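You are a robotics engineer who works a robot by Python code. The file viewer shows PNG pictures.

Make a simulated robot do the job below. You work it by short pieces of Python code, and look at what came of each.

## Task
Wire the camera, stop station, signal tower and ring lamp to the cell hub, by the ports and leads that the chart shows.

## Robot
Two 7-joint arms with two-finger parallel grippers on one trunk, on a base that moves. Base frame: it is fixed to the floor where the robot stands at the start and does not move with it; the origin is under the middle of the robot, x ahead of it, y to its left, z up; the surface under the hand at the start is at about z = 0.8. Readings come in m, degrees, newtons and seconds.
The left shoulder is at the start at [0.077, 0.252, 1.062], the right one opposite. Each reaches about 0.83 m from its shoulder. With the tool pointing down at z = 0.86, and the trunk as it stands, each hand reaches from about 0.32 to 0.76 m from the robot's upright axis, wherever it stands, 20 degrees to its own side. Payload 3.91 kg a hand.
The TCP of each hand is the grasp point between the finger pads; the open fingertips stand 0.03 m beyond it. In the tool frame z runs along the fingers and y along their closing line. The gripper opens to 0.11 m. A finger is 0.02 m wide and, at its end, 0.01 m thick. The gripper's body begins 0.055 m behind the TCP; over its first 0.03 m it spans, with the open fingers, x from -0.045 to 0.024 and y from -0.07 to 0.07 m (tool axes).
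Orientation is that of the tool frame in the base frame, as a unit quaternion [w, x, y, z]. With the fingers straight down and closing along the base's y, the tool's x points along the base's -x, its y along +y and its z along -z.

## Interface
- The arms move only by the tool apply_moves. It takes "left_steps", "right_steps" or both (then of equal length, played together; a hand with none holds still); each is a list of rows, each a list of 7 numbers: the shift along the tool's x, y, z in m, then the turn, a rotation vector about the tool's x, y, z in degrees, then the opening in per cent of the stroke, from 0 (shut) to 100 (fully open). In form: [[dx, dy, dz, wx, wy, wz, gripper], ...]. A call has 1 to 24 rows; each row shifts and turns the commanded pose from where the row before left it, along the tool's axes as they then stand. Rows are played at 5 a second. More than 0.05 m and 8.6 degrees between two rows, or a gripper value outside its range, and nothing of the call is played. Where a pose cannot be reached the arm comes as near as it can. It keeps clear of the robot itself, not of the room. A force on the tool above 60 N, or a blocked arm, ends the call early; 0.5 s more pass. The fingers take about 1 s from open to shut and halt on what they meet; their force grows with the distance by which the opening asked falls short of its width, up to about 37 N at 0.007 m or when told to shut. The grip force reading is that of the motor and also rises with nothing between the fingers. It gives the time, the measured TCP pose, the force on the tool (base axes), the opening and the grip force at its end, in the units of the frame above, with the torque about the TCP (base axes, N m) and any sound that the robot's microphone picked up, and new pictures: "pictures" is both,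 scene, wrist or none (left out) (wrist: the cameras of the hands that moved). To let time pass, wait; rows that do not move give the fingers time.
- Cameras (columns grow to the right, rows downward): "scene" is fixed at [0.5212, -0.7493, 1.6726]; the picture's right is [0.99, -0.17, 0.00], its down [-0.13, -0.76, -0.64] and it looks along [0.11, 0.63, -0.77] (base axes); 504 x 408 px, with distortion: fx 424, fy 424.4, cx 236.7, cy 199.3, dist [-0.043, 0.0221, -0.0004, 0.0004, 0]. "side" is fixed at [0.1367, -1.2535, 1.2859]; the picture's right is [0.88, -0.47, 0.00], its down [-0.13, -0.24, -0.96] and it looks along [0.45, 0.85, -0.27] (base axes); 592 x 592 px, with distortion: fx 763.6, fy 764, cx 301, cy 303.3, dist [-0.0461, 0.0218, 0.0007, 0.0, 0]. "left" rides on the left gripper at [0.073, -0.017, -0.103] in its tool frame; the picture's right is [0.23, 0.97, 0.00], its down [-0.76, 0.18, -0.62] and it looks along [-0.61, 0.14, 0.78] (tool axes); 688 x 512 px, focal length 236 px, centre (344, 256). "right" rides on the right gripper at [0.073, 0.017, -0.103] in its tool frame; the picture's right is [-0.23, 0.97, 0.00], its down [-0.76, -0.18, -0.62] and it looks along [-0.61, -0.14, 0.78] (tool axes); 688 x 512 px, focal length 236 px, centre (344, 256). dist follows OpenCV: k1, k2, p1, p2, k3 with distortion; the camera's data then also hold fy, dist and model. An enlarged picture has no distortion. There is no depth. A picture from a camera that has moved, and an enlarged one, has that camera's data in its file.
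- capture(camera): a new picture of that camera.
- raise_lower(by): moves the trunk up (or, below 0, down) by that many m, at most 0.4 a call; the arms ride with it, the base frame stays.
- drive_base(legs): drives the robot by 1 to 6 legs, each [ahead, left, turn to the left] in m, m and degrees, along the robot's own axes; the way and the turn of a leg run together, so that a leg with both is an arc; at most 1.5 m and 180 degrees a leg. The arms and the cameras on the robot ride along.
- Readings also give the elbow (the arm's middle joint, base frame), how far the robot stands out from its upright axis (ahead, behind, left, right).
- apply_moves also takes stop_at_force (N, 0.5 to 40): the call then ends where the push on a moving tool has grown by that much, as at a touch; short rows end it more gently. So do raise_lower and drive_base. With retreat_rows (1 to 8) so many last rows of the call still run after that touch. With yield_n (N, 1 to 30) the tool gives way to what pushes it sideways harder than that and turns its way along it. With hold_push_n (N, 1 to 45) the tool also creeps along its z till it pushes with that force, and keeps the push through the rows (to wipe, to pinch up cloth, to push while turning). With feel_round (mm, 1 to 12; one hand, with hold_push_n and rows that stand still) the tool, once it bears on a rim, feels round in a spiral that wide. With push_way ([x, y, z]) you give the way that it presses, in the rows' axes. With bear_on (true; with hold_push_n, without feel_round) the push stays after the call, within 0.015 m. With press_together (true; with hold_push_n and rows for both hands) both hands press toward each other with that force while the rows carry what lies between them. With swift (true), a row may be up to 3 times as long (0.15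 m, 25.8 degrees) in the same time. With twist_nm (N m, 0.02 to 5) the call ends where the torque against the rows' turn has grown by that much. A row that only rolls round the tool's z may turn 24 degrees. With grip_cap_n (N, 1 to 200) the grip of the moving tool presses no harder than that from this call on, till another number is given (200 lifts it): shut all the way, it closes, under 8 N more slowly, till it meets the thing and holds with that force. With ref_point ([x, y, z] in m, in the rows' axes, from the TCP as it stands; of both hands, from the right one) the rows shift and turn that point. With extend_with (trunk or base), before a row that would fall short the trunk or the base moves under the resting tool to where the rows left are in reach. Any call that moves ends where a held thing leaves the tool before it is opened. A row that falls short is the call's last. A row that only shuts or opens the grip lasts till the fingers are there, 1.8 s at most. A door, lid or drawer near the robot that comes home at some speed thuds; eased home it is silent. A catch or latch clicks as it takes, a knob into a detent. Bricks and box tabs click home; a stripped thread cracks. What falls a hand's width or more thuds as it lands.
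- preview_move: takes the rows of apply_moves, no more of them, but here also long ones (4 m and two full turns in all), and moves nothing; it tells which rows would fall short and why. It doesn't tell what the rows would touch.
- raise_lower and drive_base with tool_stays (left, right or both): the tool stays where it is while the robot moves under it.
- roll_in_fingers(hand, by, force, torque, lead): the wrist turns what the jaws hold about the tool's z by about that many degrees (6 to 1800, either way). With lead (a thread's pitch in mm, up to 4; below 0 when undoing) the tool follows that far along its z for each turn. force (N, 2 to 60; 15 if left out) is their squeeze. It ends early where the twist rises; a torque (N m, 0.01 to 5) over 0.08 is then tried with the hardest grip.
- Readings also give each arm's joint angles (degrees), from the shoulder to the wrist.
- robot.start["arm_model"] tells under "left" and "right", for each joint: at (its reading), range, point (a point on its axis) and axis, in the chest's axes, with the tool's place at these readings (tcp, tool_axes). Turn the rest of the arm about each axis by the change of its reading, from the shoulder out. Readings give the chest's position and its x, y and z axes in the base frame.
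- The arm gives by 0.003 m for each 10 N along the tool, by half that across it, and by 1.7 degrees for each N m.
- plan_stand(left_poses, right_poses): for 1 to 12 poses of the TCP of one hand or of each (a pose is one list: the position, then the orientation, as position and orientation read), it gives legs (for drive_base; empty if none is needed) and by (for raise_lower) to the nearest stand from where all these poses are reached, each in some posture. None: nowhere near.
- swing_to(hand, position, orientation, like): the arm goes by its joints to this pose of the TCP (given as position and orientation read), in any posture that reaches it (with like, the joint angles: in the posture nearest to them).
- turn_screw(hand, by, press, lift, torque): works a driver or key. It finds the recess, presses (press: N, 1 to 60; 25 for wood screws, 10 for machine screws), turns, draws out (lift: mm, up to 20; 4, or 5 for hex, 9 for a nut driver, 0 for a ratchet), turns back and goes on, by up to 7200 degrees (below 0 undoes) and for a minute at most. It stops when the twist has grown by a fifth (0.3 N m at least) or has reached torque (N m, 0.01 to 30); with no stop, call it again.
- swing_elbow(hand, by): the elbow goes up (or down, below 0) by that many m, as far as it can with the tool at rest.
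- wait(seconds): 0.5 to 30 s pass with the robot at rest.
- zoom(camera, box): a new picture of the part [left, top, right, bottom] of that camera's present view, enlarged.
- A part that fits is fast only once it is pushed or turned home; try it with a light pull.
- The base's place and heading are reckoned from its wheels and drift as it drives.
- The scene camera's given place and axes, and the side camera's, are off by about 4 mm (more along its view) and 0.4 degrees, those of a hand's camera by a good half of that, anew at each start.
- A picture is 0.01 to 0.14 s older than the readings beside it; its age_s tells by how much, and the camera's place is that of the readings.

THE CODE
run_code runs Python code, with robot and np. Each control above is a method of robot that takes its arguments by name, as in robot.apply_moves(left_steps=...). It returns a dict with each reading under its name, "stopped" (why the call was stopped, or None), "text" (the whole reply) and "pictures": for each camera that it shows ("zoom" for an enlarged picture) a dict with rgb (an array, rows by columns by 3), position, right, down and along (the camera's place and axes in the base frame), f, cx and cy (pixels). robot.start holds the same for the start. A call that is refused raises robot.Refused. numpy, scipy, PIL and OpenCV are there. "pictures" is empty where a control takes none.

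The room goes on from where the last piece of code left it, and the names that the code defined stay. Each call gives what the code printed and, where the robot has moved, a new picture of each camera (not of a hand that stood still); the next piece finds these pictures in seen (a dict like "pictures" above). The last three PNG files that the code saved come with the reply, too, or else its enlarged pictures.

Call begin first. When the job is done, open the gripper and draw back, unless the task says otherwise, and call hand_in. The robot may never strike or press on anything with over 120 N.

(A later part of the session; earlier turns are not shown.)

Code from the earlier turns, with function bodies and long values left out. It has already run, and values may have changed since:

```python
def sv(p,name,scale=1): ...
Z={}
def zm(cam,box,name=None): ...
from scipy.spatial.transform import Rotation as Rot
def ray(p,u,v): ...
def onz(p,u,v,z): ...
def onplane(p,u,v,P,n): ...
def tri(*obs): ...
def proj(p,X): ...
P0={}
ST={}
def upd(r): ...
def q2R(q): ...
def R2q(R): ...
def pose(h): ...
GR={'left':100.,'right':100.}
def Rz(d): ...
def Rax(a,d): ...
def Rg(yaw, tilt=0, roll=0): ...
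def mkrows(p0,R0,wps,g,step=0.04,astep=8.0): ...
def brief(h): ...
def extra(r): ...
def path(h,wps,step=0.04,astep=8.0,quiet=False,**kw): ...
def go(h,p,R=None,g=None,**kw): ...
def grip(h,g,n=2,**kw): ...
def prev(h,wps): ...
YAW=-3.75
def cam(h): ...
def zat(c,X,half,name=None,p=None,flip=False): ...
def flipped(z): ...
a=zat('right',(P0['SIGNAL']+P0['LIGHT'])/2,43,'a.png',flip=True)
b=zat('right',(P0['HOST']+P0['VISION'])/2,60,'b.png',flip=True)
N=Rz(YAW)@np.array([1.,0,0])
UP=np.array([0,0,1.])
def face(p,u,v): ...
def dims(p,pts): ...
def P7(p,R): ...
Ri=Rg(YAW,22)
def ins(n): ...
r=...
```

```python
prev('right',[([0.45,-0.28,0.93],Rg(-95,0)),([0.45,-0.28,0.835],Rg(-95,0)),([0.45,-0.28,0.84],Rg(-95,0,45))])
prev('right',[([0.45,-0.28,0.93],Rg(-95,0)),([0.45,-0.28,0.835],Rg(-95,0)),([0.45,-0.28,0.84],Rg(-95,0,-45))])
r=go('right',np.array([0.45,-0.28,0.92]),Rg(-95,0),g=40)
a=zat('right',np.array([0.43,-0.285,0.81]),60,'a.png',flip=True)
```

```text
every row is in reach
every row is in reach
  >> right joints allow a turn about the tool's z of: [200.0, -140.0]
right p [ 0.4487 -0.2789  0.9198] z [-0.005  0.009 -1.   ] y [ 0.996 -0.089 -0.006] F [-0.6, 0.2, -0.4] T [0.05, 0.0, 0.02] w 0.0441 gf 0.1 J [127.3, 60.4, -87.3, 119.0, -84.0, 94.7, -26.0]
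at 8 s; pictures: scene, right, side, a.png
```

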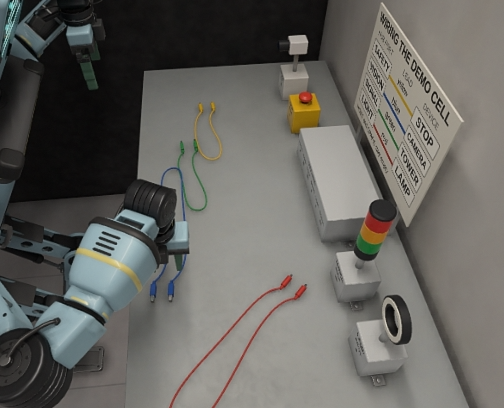

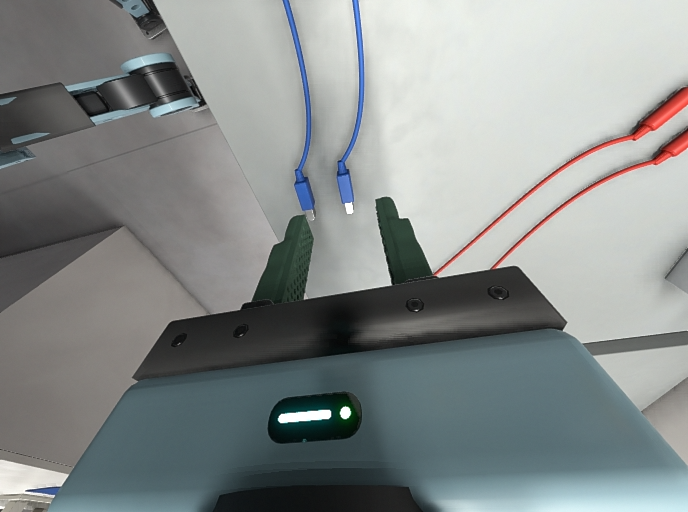

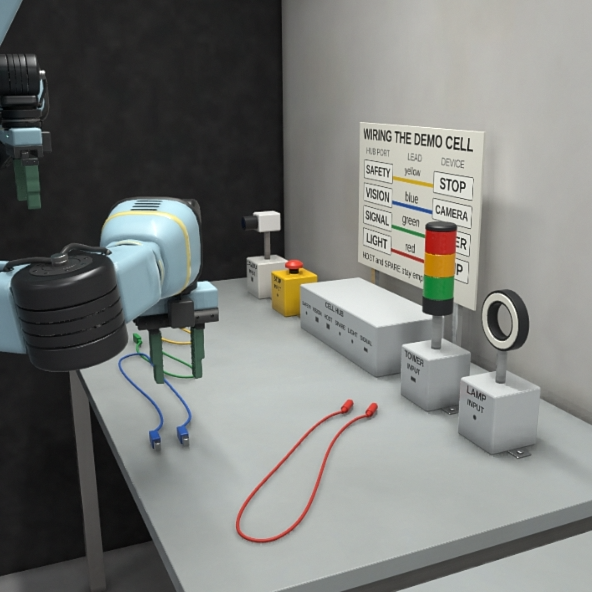

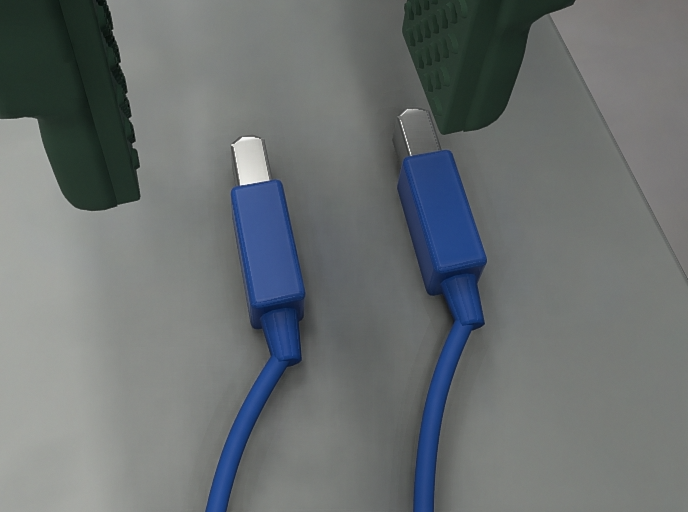

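```python
v1=a
for nm,pts in [('B2',[(232,188),(281,180),(305,295),(253,304)]),('B1',[(403,157),(451,150),(487,258),(437,271)])]:
    X=np.array([onz(v1,*q,0.815) for q in pts]); d=(X[0]+X[1]-X[2]-X[3])/2
    print(nm,X.mean(0),np.degrees(np.arctan2(d[1],d[0])),[np.linalg.norm(X[i]-X[(i+1)%4]).round(4) for i in range(4)])
r=go('right',np.array([0.53,-0.30,0.85]),Rg(-125,0),g=20)
v2=zat('right',np.array([0.43,-0.285,0.81]),80,'a.png',flip=True)
r=go('right',np.array([0.53,-0.30,0.82]),Rg(-125,0),step=0.003,stop_at_force=3)
print(r['text'])
```

```text
B2 [ 0.4449 -0.2911  0.815 ] -97.46593021335823 [np.float64(0.0111), np.float64(0.0264), np.float64(0.011), np.float64(0.0263)]
B1 [ 0.4056 -0.2862  0.815 ] -97.37525793199336 [np.float64(0.0113), np.float64(0.0259), np.float64(0.0113), np.float64(0.027)]
  >> right joints allow a turn about the tool's z of: [180.0, -160.0]
right p [ 0.5317 -0.3019  0.851 ] z [ 0.005 -0.002 -1.   ] y [ 0.818 -0.575  0.005] F [-0.1, -0.4, -0.5] T [0.0, -0.02, -0.01] w 0.0216 gf 0.0 J [119.7, 53.5, -90.9, 99.9, -92.1, 87.4, -8.5]
  >> right joints allow a turn about the tool's z of: [180.0, -160.0] | stopped in row 10 (right hand): the force on the tool changed by as much as was asked; the commanded pose now lies on the row's line, as far along as the tool got
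STOPPED stopped in row 10 (right hand): the force on the tool changed by as much as was asked; the commanded pose now lies on the row's line, as far along as the tool got
right p [ 0.5303 -0.2994  0.8293] z [-0.004 -0.002 -1.   ] y [ 0.819 -0.573 -0.002] F [-0.1, 0.3, 0.5] T [-0.02, 0.03, 0.0] w 0.0216 gf 0.1 J [117.5, 53.2, -91.5, 99.7, -93.6, 85.6, -8.5]
  pos err 0.0093
time: 11.9
left_position: [0.3319, 0.1549, 1.1212]
left_orientation: [0.0, 0.0, 1.0, 0.001]
left_force: [0.5, 0.7, -0.4]
left_wrist_torque: [0.0, -0.03, 0.02]
left_width: 0.1102
left_gripper_force: 0.1
left_joint angles: [146.6, 38.6, -67.5, 121.1, 128.1, -109.6, 93.2]
left_elbow: [0.3204, 0.4407, 1.1929]
right_position: [0.5303, -0.2994, 0.8293]
right_orientation: [0.0, 0.887, 0.462, -0.002]
right_force: [-0.1, 0.3, 0.5]
right_wrist_torque: [-0.02, 0.03, 0.0]
right_width: 0.0216
right_gripper_force: 0.1
right_joint angles: [117.5, 53.2, -91.5, 99.7, -93.6, 85.6, -8.5]
right_elbow: [0.2984, -0.502, 1.0475]
right joints allow a turn about the tool's z of: [180.0, -160.0]
trunk travel left (down, up): [-0.328, 0.186]
robot x, y, heading: [-0.0002, -0.0013, -0.1]
stands out: [0.612, 0.311, 0.511, 0.569]
chest position: [0.0588, -0.0002, 1.0754]
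chest axes: [[0.8475, 0.0, -0.5308], [0.0, 1.0, 0.0], [0.5308, 0.0, 0.8475]]
stopped in row 10 (right hand): the force on the tool changed by as much as was asked; the commanded pose now lies on the row's line, as far along as the tool got
at 12 s; pictures: scene, right, side, a.png
```

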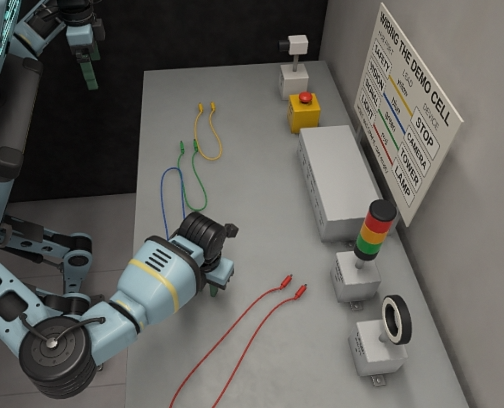

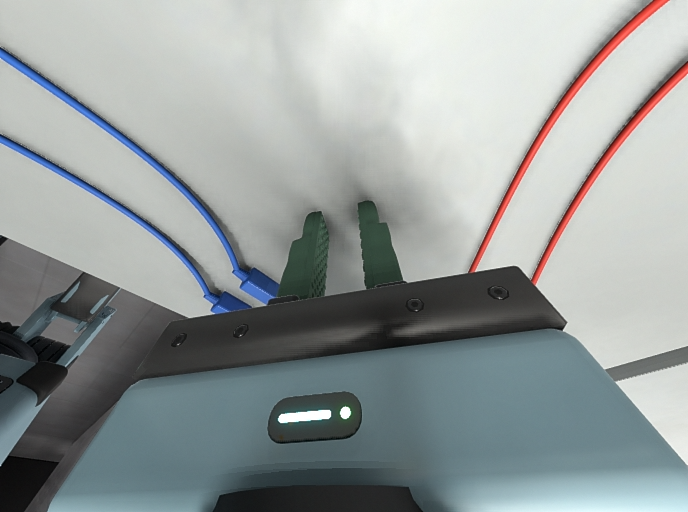

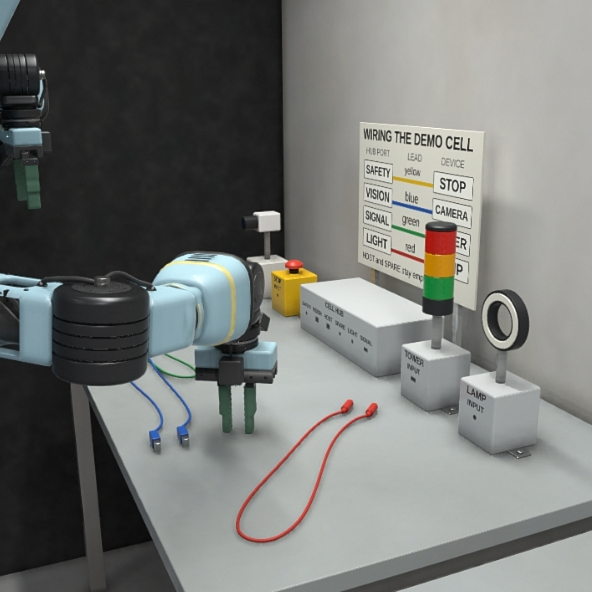

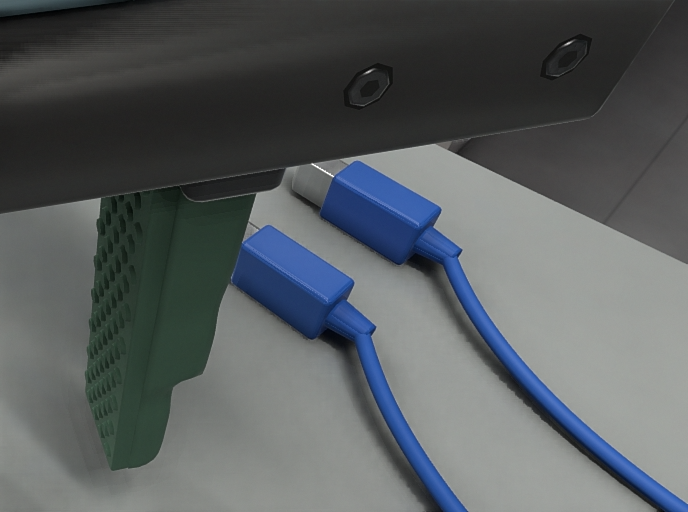

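```python
r=go('right',np.array([0.53,-0.30,0.88]),Rg(-125,0))
for q1,q2 in zip([(232,188),(281,180),(305,295),(253,304),(403,157),(451,150),(487,258),(437,271)],[(243,245),(270,226),(353,279),(329,305),(335,176),(358,161),(441,208),(420,229)]):
    print(tri((v1,*q1),(v2,*q2)))
X=tri((v1,253,304),(v2,329,305))[0]
for dz in (0.013,0.015,0.017): print(dz,proj(v2,X-[0,0,dz]))
```

```text
>> right joints allow a turn about the tool's z of: [180.0, -160.0]
right p [ 0.5295 -0.3003  0.883 ] z [-0.002 -0.001 -1.   ] y [ 0.819 -0.573 -0.001] F [-0.2, -1.0, 0.4] T [0.03, 0.01, 0.04] w 0.0216 gf 0.0 J [121.6, 53.7, -88.4, 100.4, -90.0, 91.4, -8.4]
  pos err 0.0031
(array([ 0.4486, -0.3055,  0.8143]), [0.0002, 0.0002])
(array([ 0.4375, -0.304 ,  0.8141]), [0.0002, 0.0002])
(array([ 0.441 , -0.278 ,  0.8146]), [0.0006, 0.0006])
(array([ 0.452 , -0.2791,  0.8142]), [0.0001, 0.0001])
(array([ 0.4095, -0.3002,  0.8155]), [0.0003, 0.0003])
(array([ 0.3981, -0.2988,  0.8146]), [0.0002, 0.0002])
(array([ 0.4015, -0.2729,  0.8148]), [0.0001, 0.0001])
(array([ 0.4128, -0.2736,  0.8146]), [0.0001, 0.0001])
0.013 [313.8813 337.3892]
0.015 [311.7122 342.0995]
0.017 [309.5774 346.7354]
at 13 s; pictures: scene, right, side
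```

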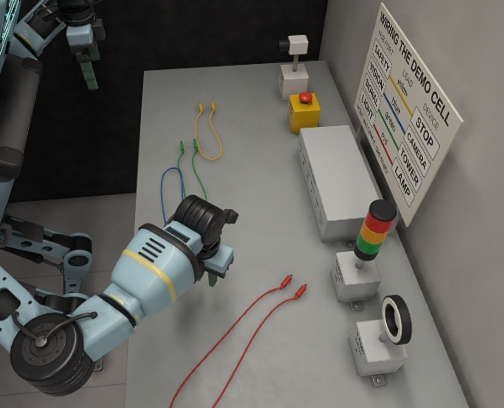

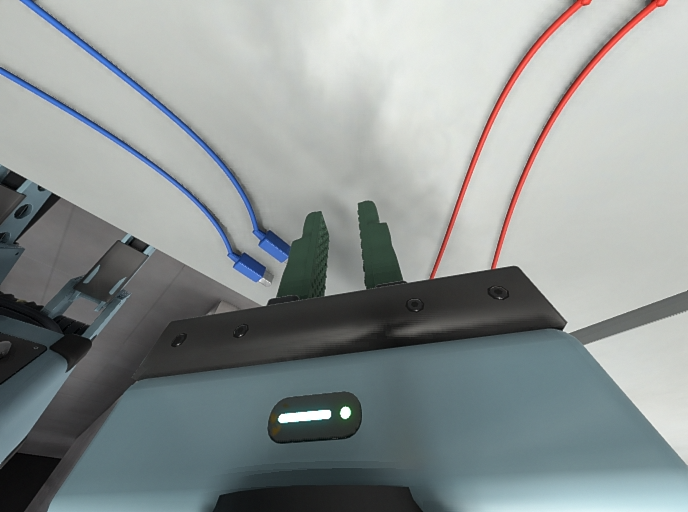

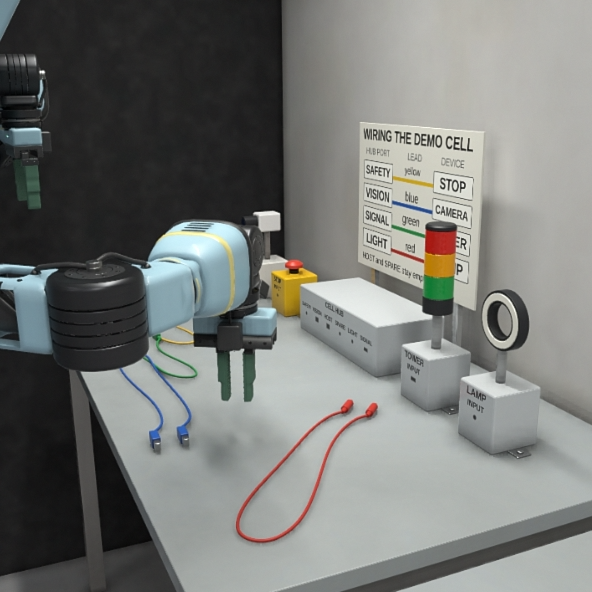

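```python
TZ=0.7995
def rerr(h,R): return np.degrees(np.linalg.norm(Rot.from_matrix(pose(h)[1].T@R).as_rotvec()))
def fine(h,p,R,n=3,tol=0.0006,atol=0.3,**kw):
    p=np.asarray(p,float)
    for i in range(n):
        if np.linalg.norm(pose(h)[0]-p)<tol and rerr(h,R)<atol: break
        p0,R0=pose(h)
        rows=mkrows(p0,R0,[(p,R)],GR[h],0.02,6)+[[0,0,0,0,0,0,GR[h]]]
        r=upd(robot.apply_moves(**{h+'_steps':rows},**kw))
        if r['stopped']: print('STOPPED',r['stopped']);break
    print('  fine err mm',((pose(h)[0]-p)*1000).round(1),round(rerr(h,R),2),'F',ST[h+'_force'])
def extra(r):
    keys=('time','left_','right_','trunk travel','robot x','stands out','chest ','right joints allow','left joints allow')
    ls=[l for l in r['text'].split('\n') if l and not l.startswith(keys) and l!=r['stopped']]
    if ls: print('  >>',' | '.join(ls))
R=Rg(-97.5,0); c=np.array([0.4448,-0.2917,0.838])
go('right',c+[0,0,0.03],R,g=26); fine('right',c+[0,0,0.03],R)
go('right',c,R,step=0.01,stop_at_force=5); fine('right',c,R)
a=zat('right',np.array([0.4448,-0.2917,0.81]),60,'a.png',flip=True)
b=zat('side',np.array([0.4448,-0.2917,0.81]),50,'b.png')
```

```text
right p [ 0.4461 -0.2925  0.8639] z [ 0.008 -0.003 -1.   ] y [ 0.992 -0.128  0.009] F [0.3, 0.2, 0.6] T [-0.02, 0.0, 0.0] w 0.0288 gf 0.1 J [119.1, 63.0, -89.3, 120.5, -92.4, 89.0, -25.0]
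  pos err 0.0044
  fine err mm [ 0.8 -1.6  0.9] 0.5 F [1.0, 0.1, -0.4]
right p [ 0.4443 -0.291   0.8378] z [ 0.004  0.001 -1.   ] y [ 0.992 -0.126  0.004] F [0.3, 0.0, -0.4] T [0.0, -0.02, -0.02] w 0.0288 gf 0.0 J [115.7, 62.8, -90.2, 120.3, -95.5, 86.2, -25.1]
  fine err mm [ 1.   1.6 -0.8] 0.23 F [0.4, 0.1, -1.1]
at 19 s; pictures: scene, right, side, a.png, b.png
```

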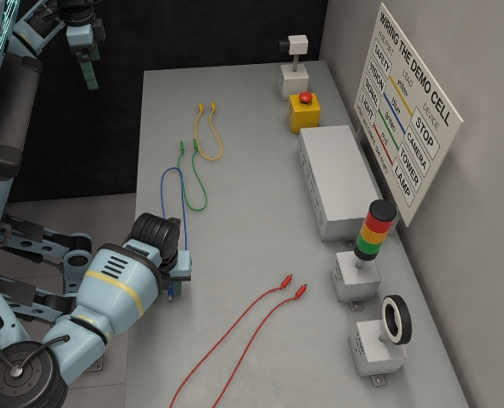

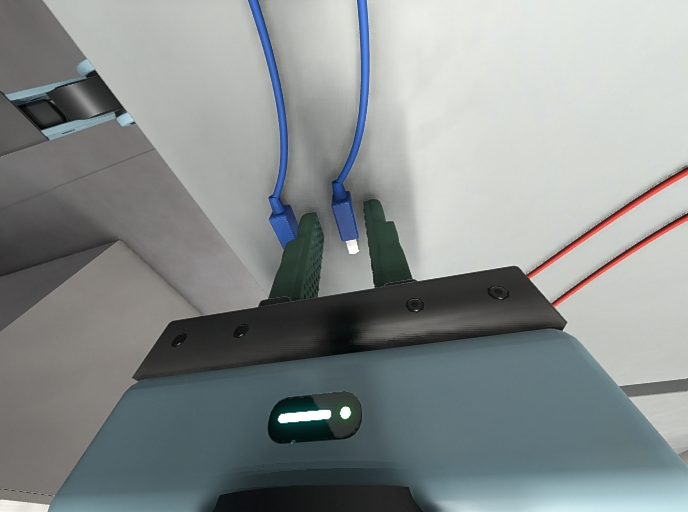

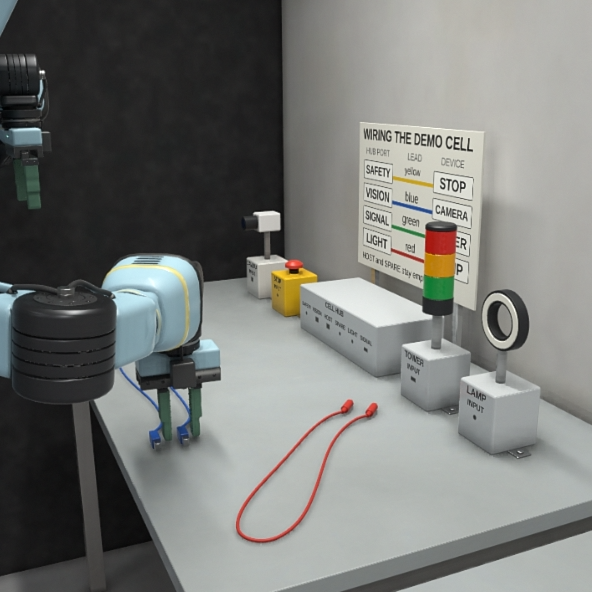

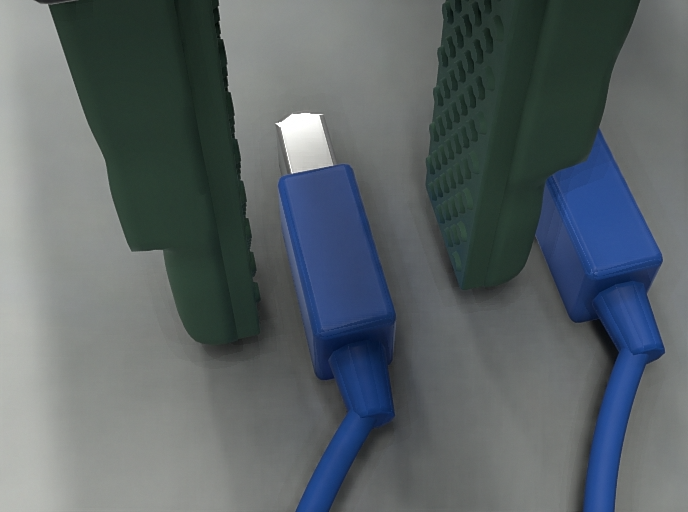

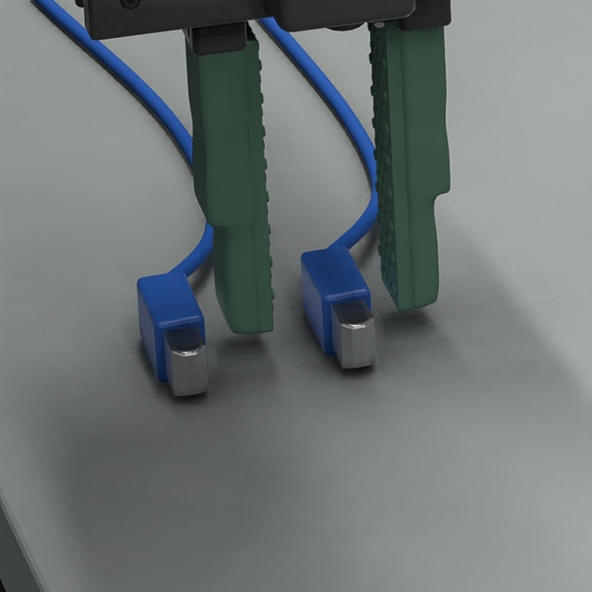

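```python
def wait(s,hs=('right',)):
    r=upd(robot.wait(seconds=s)); extra(r)
    for h in hs: brief(h)
    return r
p,Rr=pose('right')
def totool(h,pic,u,v):
    p,R=pose(h);o,d=ray(pic,u,v);return R.T@(o-p),R.T@d
for q in [(258,336),(461,288),(236,339),(478,289)]:
    o,d=totool('right',a,*q); print(o,o+d*(0.03-o[2])/d[2])
for i in range(3): wait(0.5)
```

```text
[ 0.0714  0.0163 -0.1037] [0.0067 0.0134 0.03  ]
[ 0.0714  0.0163 -0.1037] [ 0.006  -0.0171  0.03  ]
[ 0.0714  0.0163 -0.1037] [0.0064 0.0166 0.03  ]
[ 0.0714  0.0163 -0.1037] [ 0.0068 -0.0195  0.03  ]
right p [ 0.4458 -0.2903  0.8372] z [-0.003 -0.003 -1.   ] y [ 0.991 -0.131 -0.003] F [-0.7, -0.6, -0.4] T [0.03, 0.02, 0.0] w 0.0288 gf 0.1 J [115.7, 62.3, -90.1, 119.6, -95.1, 86.7, -24.9]
right p [ 0.4457 -0.2904  0.8372] z [-0.003 -0.003 -1.   ] y [ 0.991 -0.131 -0.003] F [0.5, -0.5, -0.1] T [0.0, 0.02, 0.01] w 0.0288 gf 0.1 J [115.7, 62.3, -90.1, 119.6, -95.1, 86.7, -24.9]
right p [ 0.4458 -0.2904  0.8372] z [-0.003 -0.003 -1.   ] y [ 0.991 -0.131 -0.003] F [0.1, -0.2, -0.2] T [0.04, 0.0, 0.01] w 0.0288 gf 0.0 J [115.7, 62.3, -90.1, 119.6, -95.1, 86.7, -24.9]
at 21 s; pictures: scene, side
```

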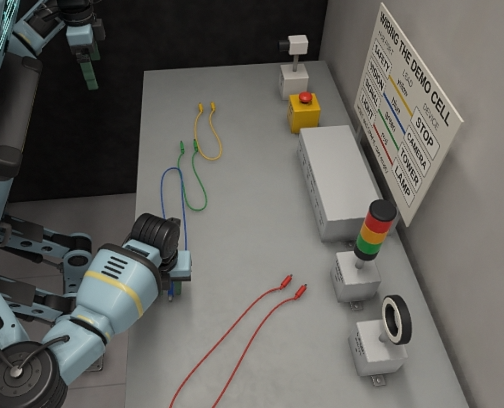

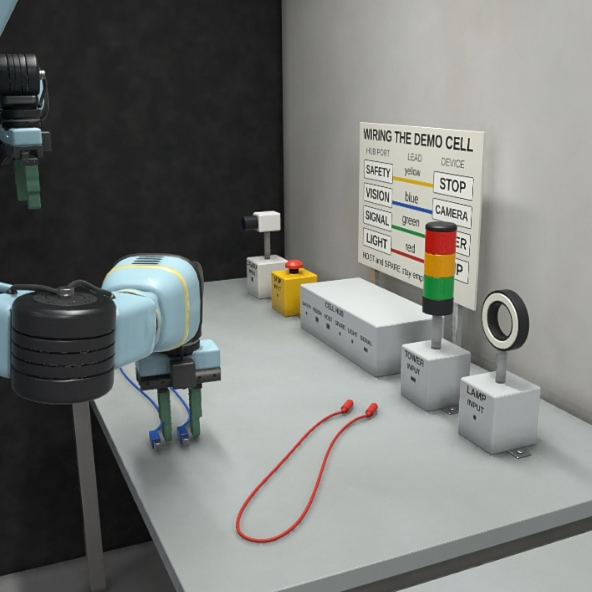

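```python
LOG={'left':[],'right':[]}
def camR(pic): return np.column_stack([pic['right'],pic['down'],pic['along']])
def logm(h):
    pic=cam(h);p,R=pose(h);LOG[h].append((R.T@(pic['position']-p),R.T@camR(pic)));return pic
for dz in [-0.02,0,0,-0.005,0.005,-0.005,0.005,0.02]:
    upd(robot.apply_moves(right_steps=[[0,0,dz,0,0,0,GR['right']],[0,0,0,0,0,0,GR['right']]]))
    pic=logm('right');p,R=pose('right')
    print(dz,p,pic['position'],LOG['right'][-1][0],np.degrees(Rot.from_matrix(LOG['right'][0][1].T@LOG['right'][-1][1]).as_rotvec()).round(2),pic['along'])
```

```text
-0.02 [ 0.4452 -0.2915  0.8583] [ 0.4713 -0.221   0.9621] [ 0.0729  0.0165 -0.1041] [-0. -0.  0.] [-0.2229 -0.5843 -0.7804]
0 [ 0.4448 -0.2902  0.8573] [ 0.4718 -0.221   0.9604] [ 0.0718  0.0174 -0.1034] [-0.08  0.12  0.  ] [-0.2224 -0.5849 -0.7801]
0 [ 0.4449 -0.2902  0.8573] [ 0.4718 -0.221   0.9603] [ 0.0718  0.0173 -0.1033] [-0.08  0.12 -0.  ] [-0.2224 -0.5849 -0.7801]
-0.005 [ 0.4464 -0.2916  0.8623] [ 0.4721 -0.2196  0.9664] [ 0.0743  0.0159 -0.1044] [0.05 0.01 0.03] [-0.2225 -0.5836 -0.7809]
0.005 [ 0.4455 -0.2902  0.8572] [ 0.4712 -0.2198  0.9608] [ 0.0729  0.016  -0.1039] [ 0.02 -0.02 -0.06] [-0.2242 -0.5827 -0.7811]
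-0.005 [ 0.446  -0.2908  0.8627] [ 0.4707 -0.2206  0.967 ] [ 0.0724  0.0152 -0.1046] [-0.05 -0.09 -0.  ] [-0.2245 -0.5843 -0.7798]
0.005 [ 0.4461 -0.2899  0.8572] [ 0.473  -0.2208  0.9613] [ 0.0717  0.0173 -0.1044] [-0.03  0.03  0.11] [-0.2236 -0.5836 -0.7807]
0.02 [ 0.4457 -0.2905  0.8372] [ 0.4716 -0.2214  0.9404] [ 0.0716  0.0163 -0.1035] [ 0.01  0.12 -0.01] [-0.2219 -0.5837 -0.781 ]
at 25 s; pictures: scene, side
```

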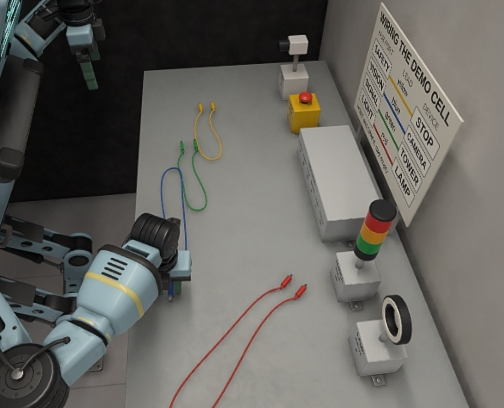

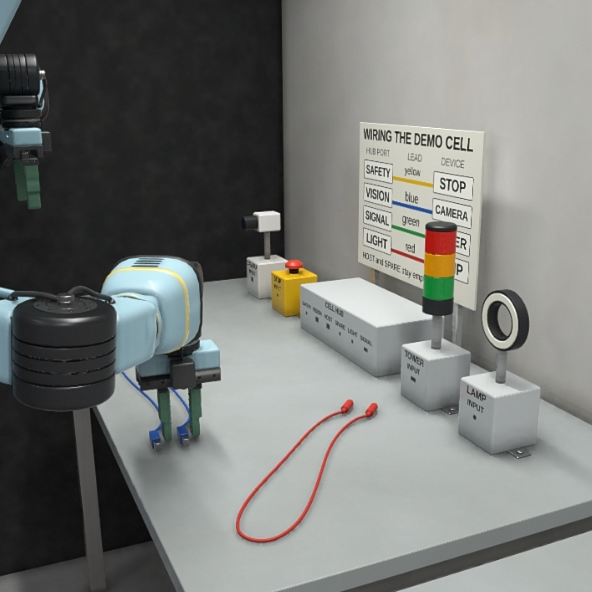

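```python
def raw(h): return np.array(ST[h+'_position'],float),q2R(ST[h+'_orientation'])
CMD={'left':raw('left'),'right':(np.array([0.4456,-0.2907,0.8374]),Rg(-97.5,0))}
def pose(h): return CMD[h][0].copy(),CMD[h][1].copy()
def blend(h,k=0.25):
    p,R=CMD[h];pm,Rm=raw(h);rv=Rot.from_matrix(R.T@Rm).as_rotvec()
    if np.linalg.norm(pm-p)>0.004 or np.degrees(np.linalg.norm(rv))>1.5:
        print('  (pose differs from command by mm',((pm-p)*1000).round(1),'deg',np.degrees(np.linalg.norm(rv)).round(1),')'); k=1
    CMD[h]=(p+k*(pm-p),R@Rot.from_rotvec(k*rv).as_matrix())
def play(h,rows,k=0.25,**kw):
    r=upd(robot.apply_moves(**{h+'_steps':rows},**kw)); extra(r); GR[h]=rows[-1][6]
    p,R=CMD[h]
    for w in rows:
        p=p+R@np.array(w[:3]);R=R@Rot.from_rotvec(np.radians(w[3:6])).as_matrix()
    CMD[h]=(p,R)
    if r['stopped'] or 'hold_push_n' in kw or 'yield_n' in kw:
        if r['stopped']: print('STOPPED',r['stopped'][:150])
        CMD[h]=raw(h)
    elif any(np.any(np.array(w[:6])!=0) for w in rows): blend(h,k)
    return r
def brief(h):
    p,R=raw(h)
    print(h,'p',p,'z',R[:,2].round(3),'y',R[:,1].round(3),'F',ST[h+'_force'],'T',ST[h+'_wrist_torque'],'w',ST[h+'_width'],'gf',ST[h+'_gripper_force'],'J',np.round(ST[h+'_joint angles']).astype(int),'elb',np.round(ST[h+'_elbow'],2))
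def path(h,wps,step=0.03,astep=7.0,quiet=False,**kw):
    p0,R0=pose(h); rows=mkrows(p0,R0,wps,GR[h],step,astep); rows.append([0,0,0,0,0,0,rows[-1][6]])
    for i in range(0,len(rows),24):
        r=play(h,rows[i:i+24],**kw)
        if r['stopped']: break
    if not quiet: brief(h)
    return r
def go(h,p,R=None,g=None,**kw):
    if g is not None: GR[h]=float(g)
    return path(h,[(np.asarray(p,float),R)],**kw)
def rel(h,d,**kw): return go(h,pose(h)[0]+np.asarray(d,float),**kw)
def grip(h,g,n=2,**kw):
    r=play(h,[[0,0,0,0,0,0,float(g)]]*n,**kw); brief(h); return r
rel('right',[0.001,0,0.0004])
grip('right',0,3,grip_cap_n=20)
a=zat('right',np.array([0.4448,-0.2917,0.81]),60,'a.png',flip=True)
rel('right',[0,0,0.03],step=0.01)
b=zat('side',np.array([0.4448,-0.2917,0.835]),50,'b.png')
```

```text
right p [ 0.4467 -0.2911  0.8383] z [-0.003 -0.003 -1.   ] y [ 0.991 -0.131 -0.003] F [-0.1, -0.2, -0.1] T [-0.06, -0.04, 0.01] w 0.0288 gf 0.1 J [115  62 -88 120 -95  88 -25] elb [ 0.26 -0.53  1.04]
right p [ 0.4467 -0.291   0.8384] z [-0.003 -0.003 -1.   ] y [ 0.991 -0.131 -0.003] F [0.3, -0.1, 0.4] T [-0.02, 0.02, -0.01] w 0.0111 gf 17.2 J [115  62 -88 120 -95  88 -25] elb [ 0.26 -0.53  1.04]
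right p [ 0.447  -0.2908  0.8679] z [-0.003 -0.003 -1.   ] y [ 0.991 -0.131 -0.003] F [0.6, 0.5, 0.1] T [0.0, 0.0, -0.02] w 0.0111 gf 17.8 J [118  62 -86 120 -91  92 -25] elb [ 0.25 -0.53  1.05]
at 29 s; pictures: scene, right, side, a.png, b.png
```

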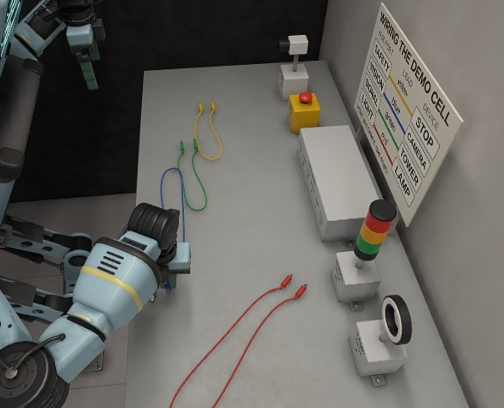

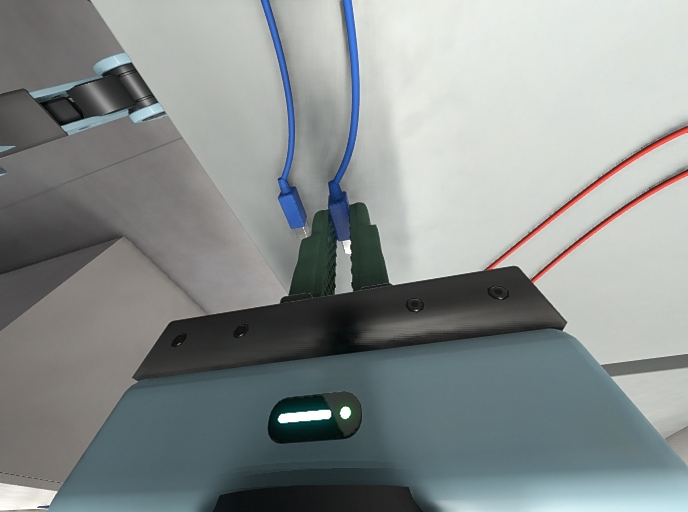

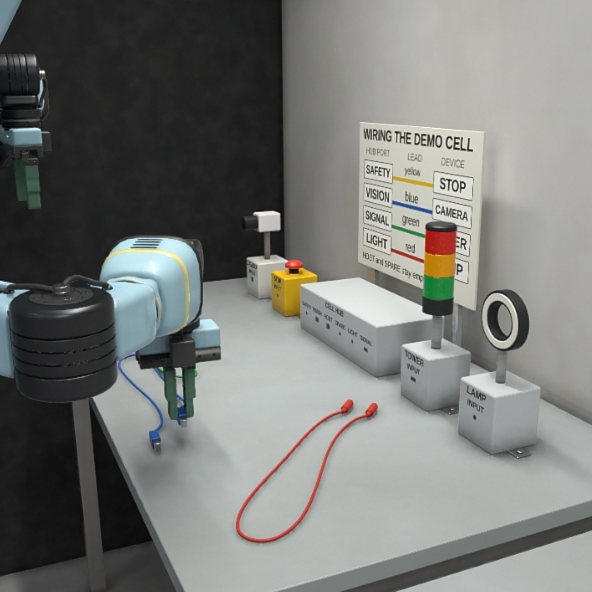

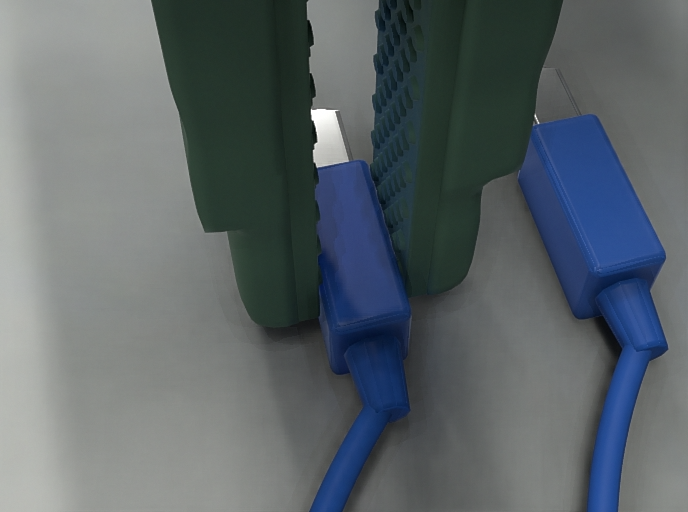

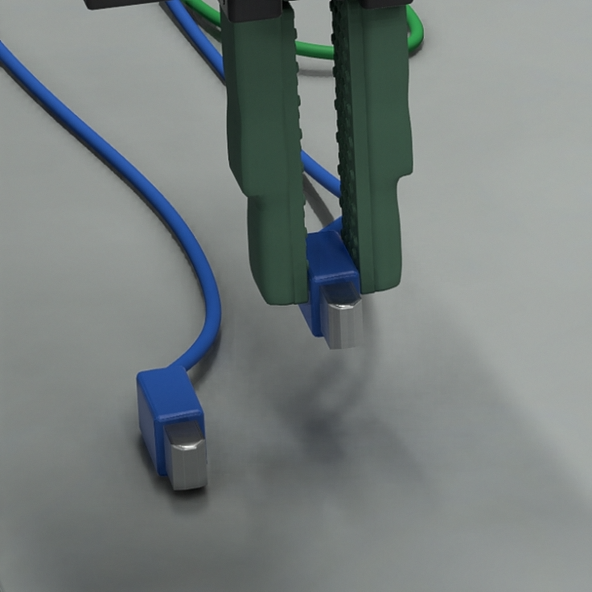

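```python
def tip_pose(xy,yaw,roll,h,dz=0.0385,hw=0.006):
    R=Rg(yaw,0,roll); corner=np.array([0,-np.sign(roll)*hw,dz])
    return np.array([xy[0],xy[1],TZ+h])-R@corner,R
p,R=tip_pose((0.59,-0.23),-65,47,0.03)
prev('right',[(p,R),(p-[0,0,0.03],R)])
go('right',[0.56,-0.25,0.875],Rg(-65,0))
go('right',p,R)
rel('right',[0,0,-0.02])
b=zat('side',np.array([0.56,-0.24,0.835]),100,'b.png')
a=zat('right',np.array([0.59,-0.23,0.815]),80,'a.png',flip=True)
```

```text
every row is in reach
right p [ 0.5598 -0.2515  0.8761] z [-0.005 -0.004 -1.   ] y [ 0.906  0.423 -0.006] F [0.4, -0.5, -0.2] T [-0.02, 0.02, -0.03] w 0.0111 gf 18.0 J [121  44 -87  93 -91  93 -66] elb [ 0.34 -0.46  1.05]
right p [ 0.5677 -0.2393  0.8601] z [ 0.664  0.311 -0.68 ] y [0.617 0.286 0.733] F [-0.5, -0.5, -1.1] T [-0.01, 0.02, -0.04] w 0.0111 gf 18.0 J [ 106   64  -83  120 -131   48  -46] elb [ 0.25 -0.53  1.01]
right p [ 0.5676 -0.2396  0.8401] z [ 0.664  0.307 -0.681] y [0.619 0.286 0.732] F [0.0, 0.5, 0.3] T [0.01, 0.01, 0.0] w 0.0111 gf 18.2 J [ 104   63  -85  119 -134   46  -44] elb [ 0.25 -0.53  1.01]
at 32 s; pictures: scene, right, side, b.png, a.png
```

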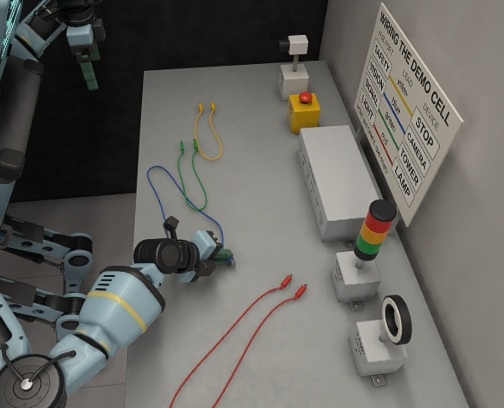

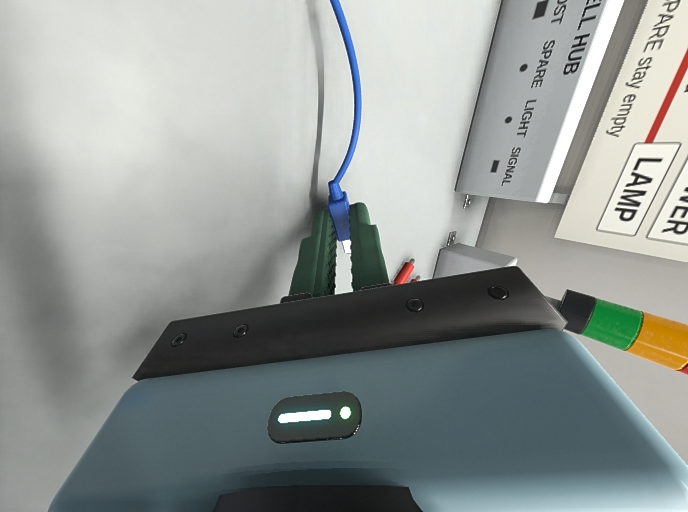

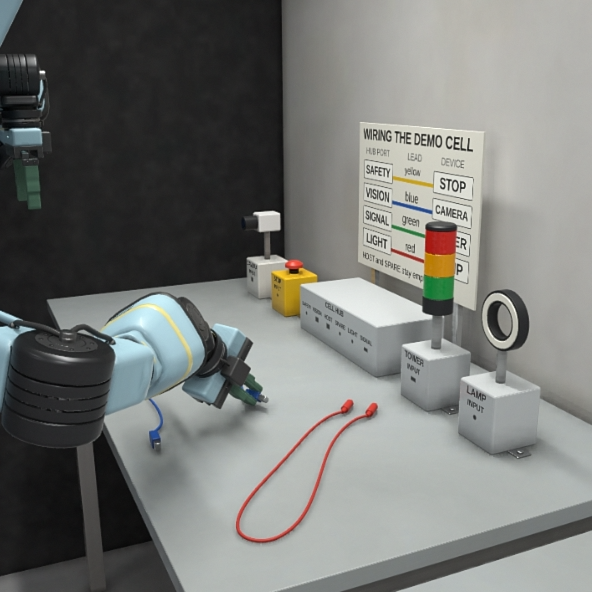

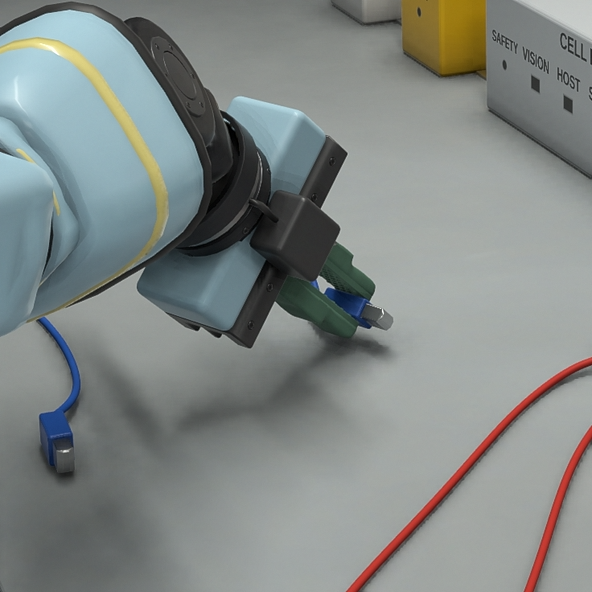

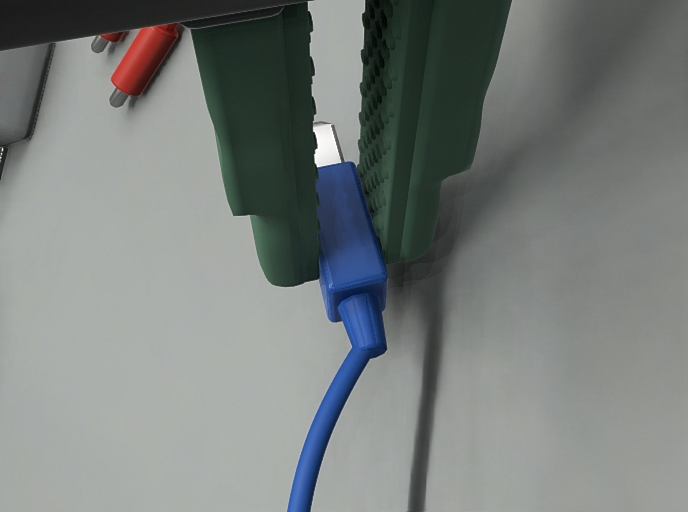

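```python
rel('right',[0,0,-0.013],step=0.002,stop_at_force=2.5)
b=zat('side',np.array([0.56,-0.24,0.825]),70,'b.png')
a=zat('right',np.array([0.59,-0.23,0.815]),80,'a.png',flip=True)
```

```text
STOPPED stopped in row 6 (right hand): the force on the tool changed by as much as was asked; the commanded pose now lies on the row's line, as far along as t
right p [ 0.5675 -0.2407  0.8328] z [ 0.664  0.307 -0.681] y [0.619 0.286 0.732] F [0.3, 0.0, -0.2] T [0.03, 0.0, 0.01] w 0.0111 gf 18.1 J [ 103   63  -85  118 -136   45  -44] elb [ 0.25 -0.53  1.01]
at 34 s; pictures: scene, right, side, b.png, a.png
```

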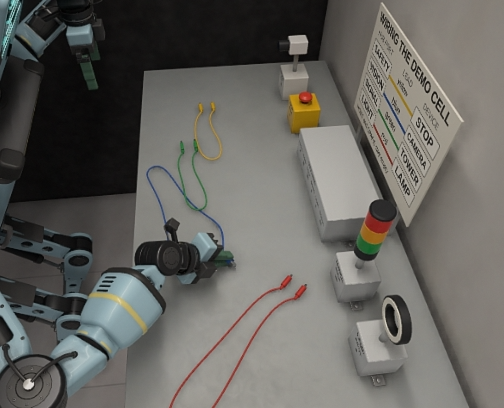

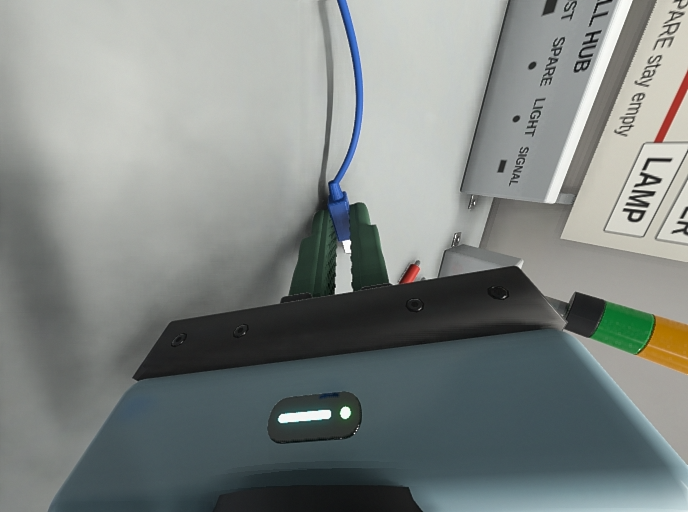

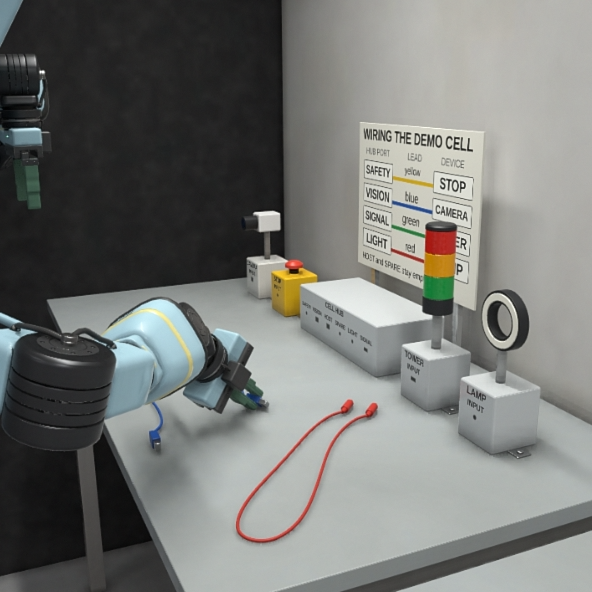

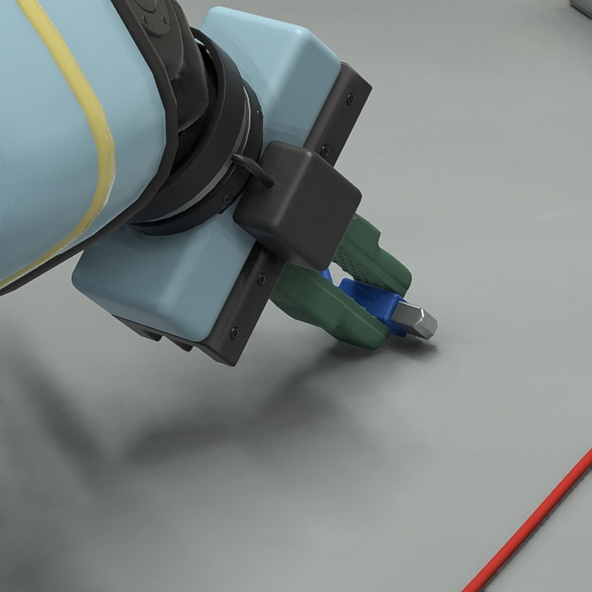

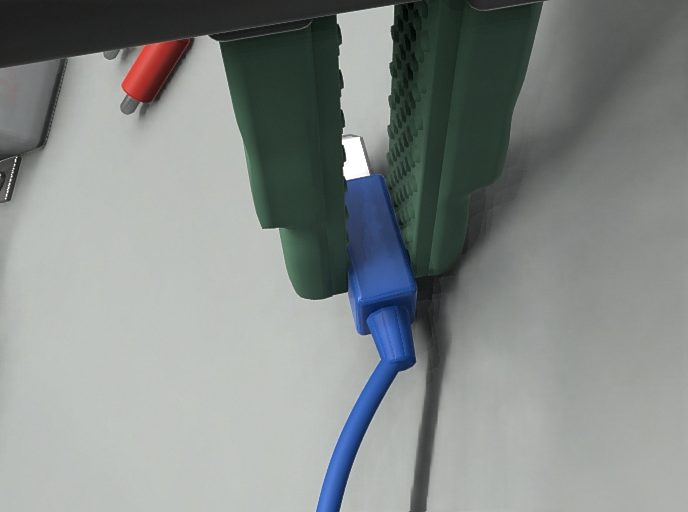

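```python
play('right',[[0,0.0015,0,0,0,0,13.5],[0,0,0,0,0,0,13.5],[0,0,0,0,0,0,13.5]]);brief('right')
a=zat('right',np.array([0.59,-0.23,0.815]),60,'a.png',flip=True)
p,R=pose('right'); side=-R[:,2].copy(); side[2]=0; side/=np.linalg.norm(side)
rel('right',side*0.010,step=0.002)
b=zat('right',np.array([0.59,-0.23,0.815]),60,'b.png',flip=True)
c=zat('side',np.array([0.58,-0.24,0.815]),45,'c.png')
```

```text
right p [ 0.5698 -0.2391  0.8337] z [ 0.664  0.307 -0.681] y [0.619 0.286 0.732] F [0.2, -1.2, 1.4] T [-0.05, -0.02, -0.03] w 0.015 gf 0.2 J [ 103   62  -85  118 -135   46  -44] elb [ 0.25 -0.53  1.01]
right p [ 0.5604 -0.2435  0.8326] z [ 0.665  0.307 -0.681] y [0.619 0.283 0.733] F [-0.4, -0.4, 0.0] T [0.02, 0.01, 0.01] w 0.0151 gf 0.0 J [ 103   64  -85  120 -136   46  -44] elb [ 0.24 -0.54  1.  ]
at 36 s; pictures: scene, right, side, a.png, b.png, c.png
```

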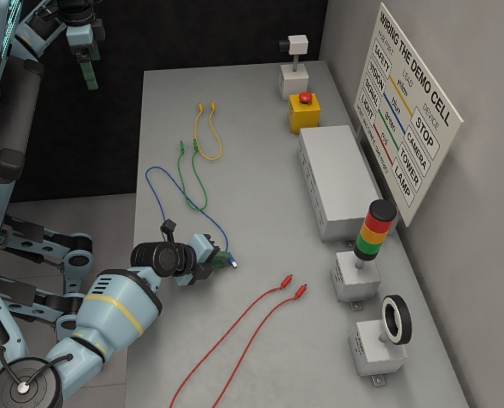

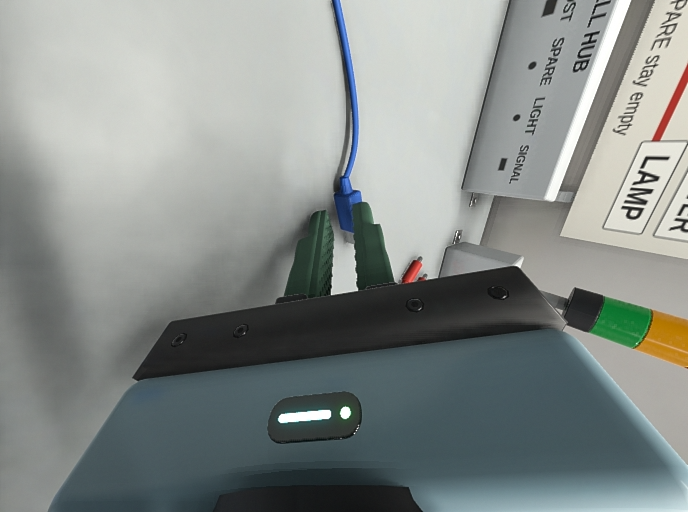

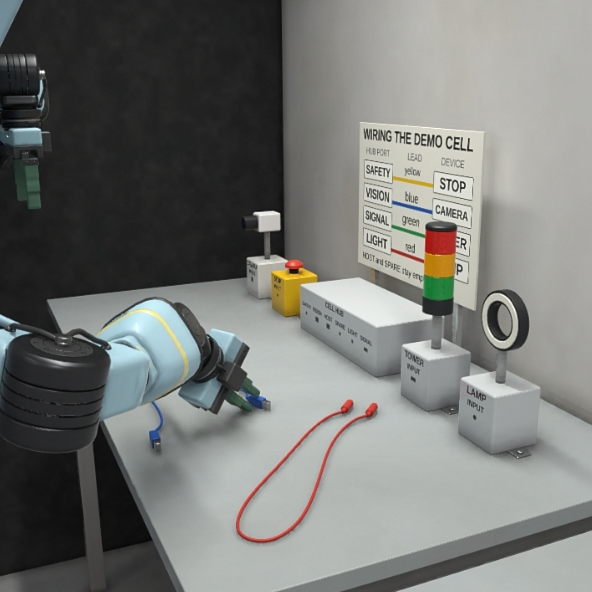

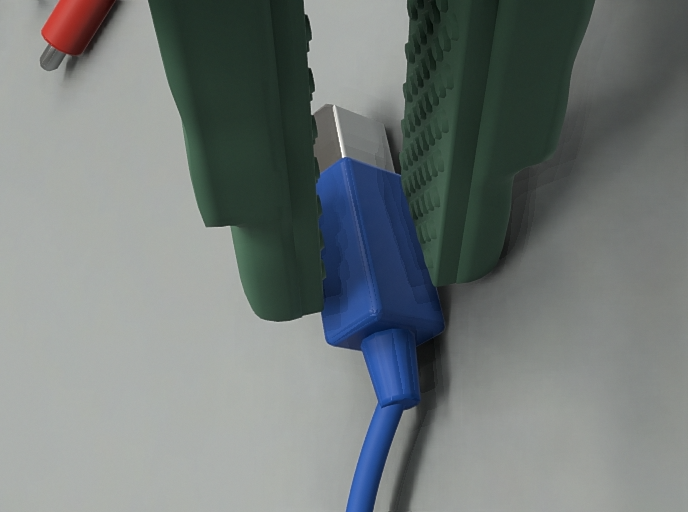

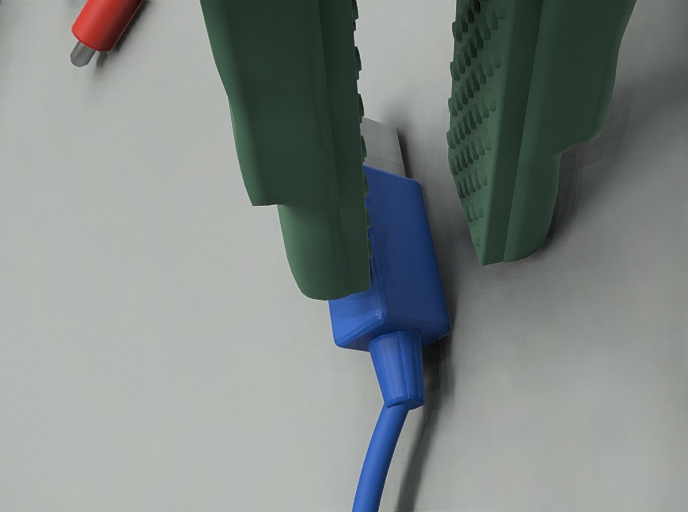

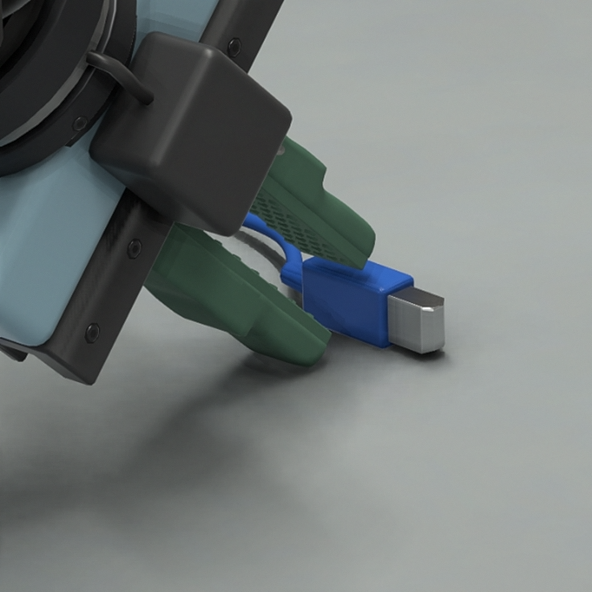

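```python
p,R=pose('right')
go('right',p-R[:,2]*0.05+[0,0,0.02],R)
go('right',[0.50,-0.33,0.95],Rg(-90,0),g=30)
zm('scene',[130,90,290,310],'a.png')
zm('scene',[135,130,235,230],'b.png')
```

```text
right p [ 0.5287 -0.259   0.8873] z [ 0.666  0.307 -0.68 ] y [0.617 0.285 0.734] F [0.6, -0.2, -0.1] T [-0.02, 0.02, 0.0] w 0.0151 gf 0.0 J [ 107   71  -82  128 -128   50  -46] elb [ 0.21 -0.56  1.03]
right p [ 0.5    -0.3292  0.9482] z [ 0.003  0.    -1.   ] y [1.    0.007 0.003] F [0.8, 0.5, 0.4] T [0.03, 0.0, -0.01] w 0.0331 gf 0.0 J [125  60 -80 105 -85 102 -44] elb [ 0.27 -0.53  1.07]
at 40 s; pictures: scene, right, side, a.png, b.png
```

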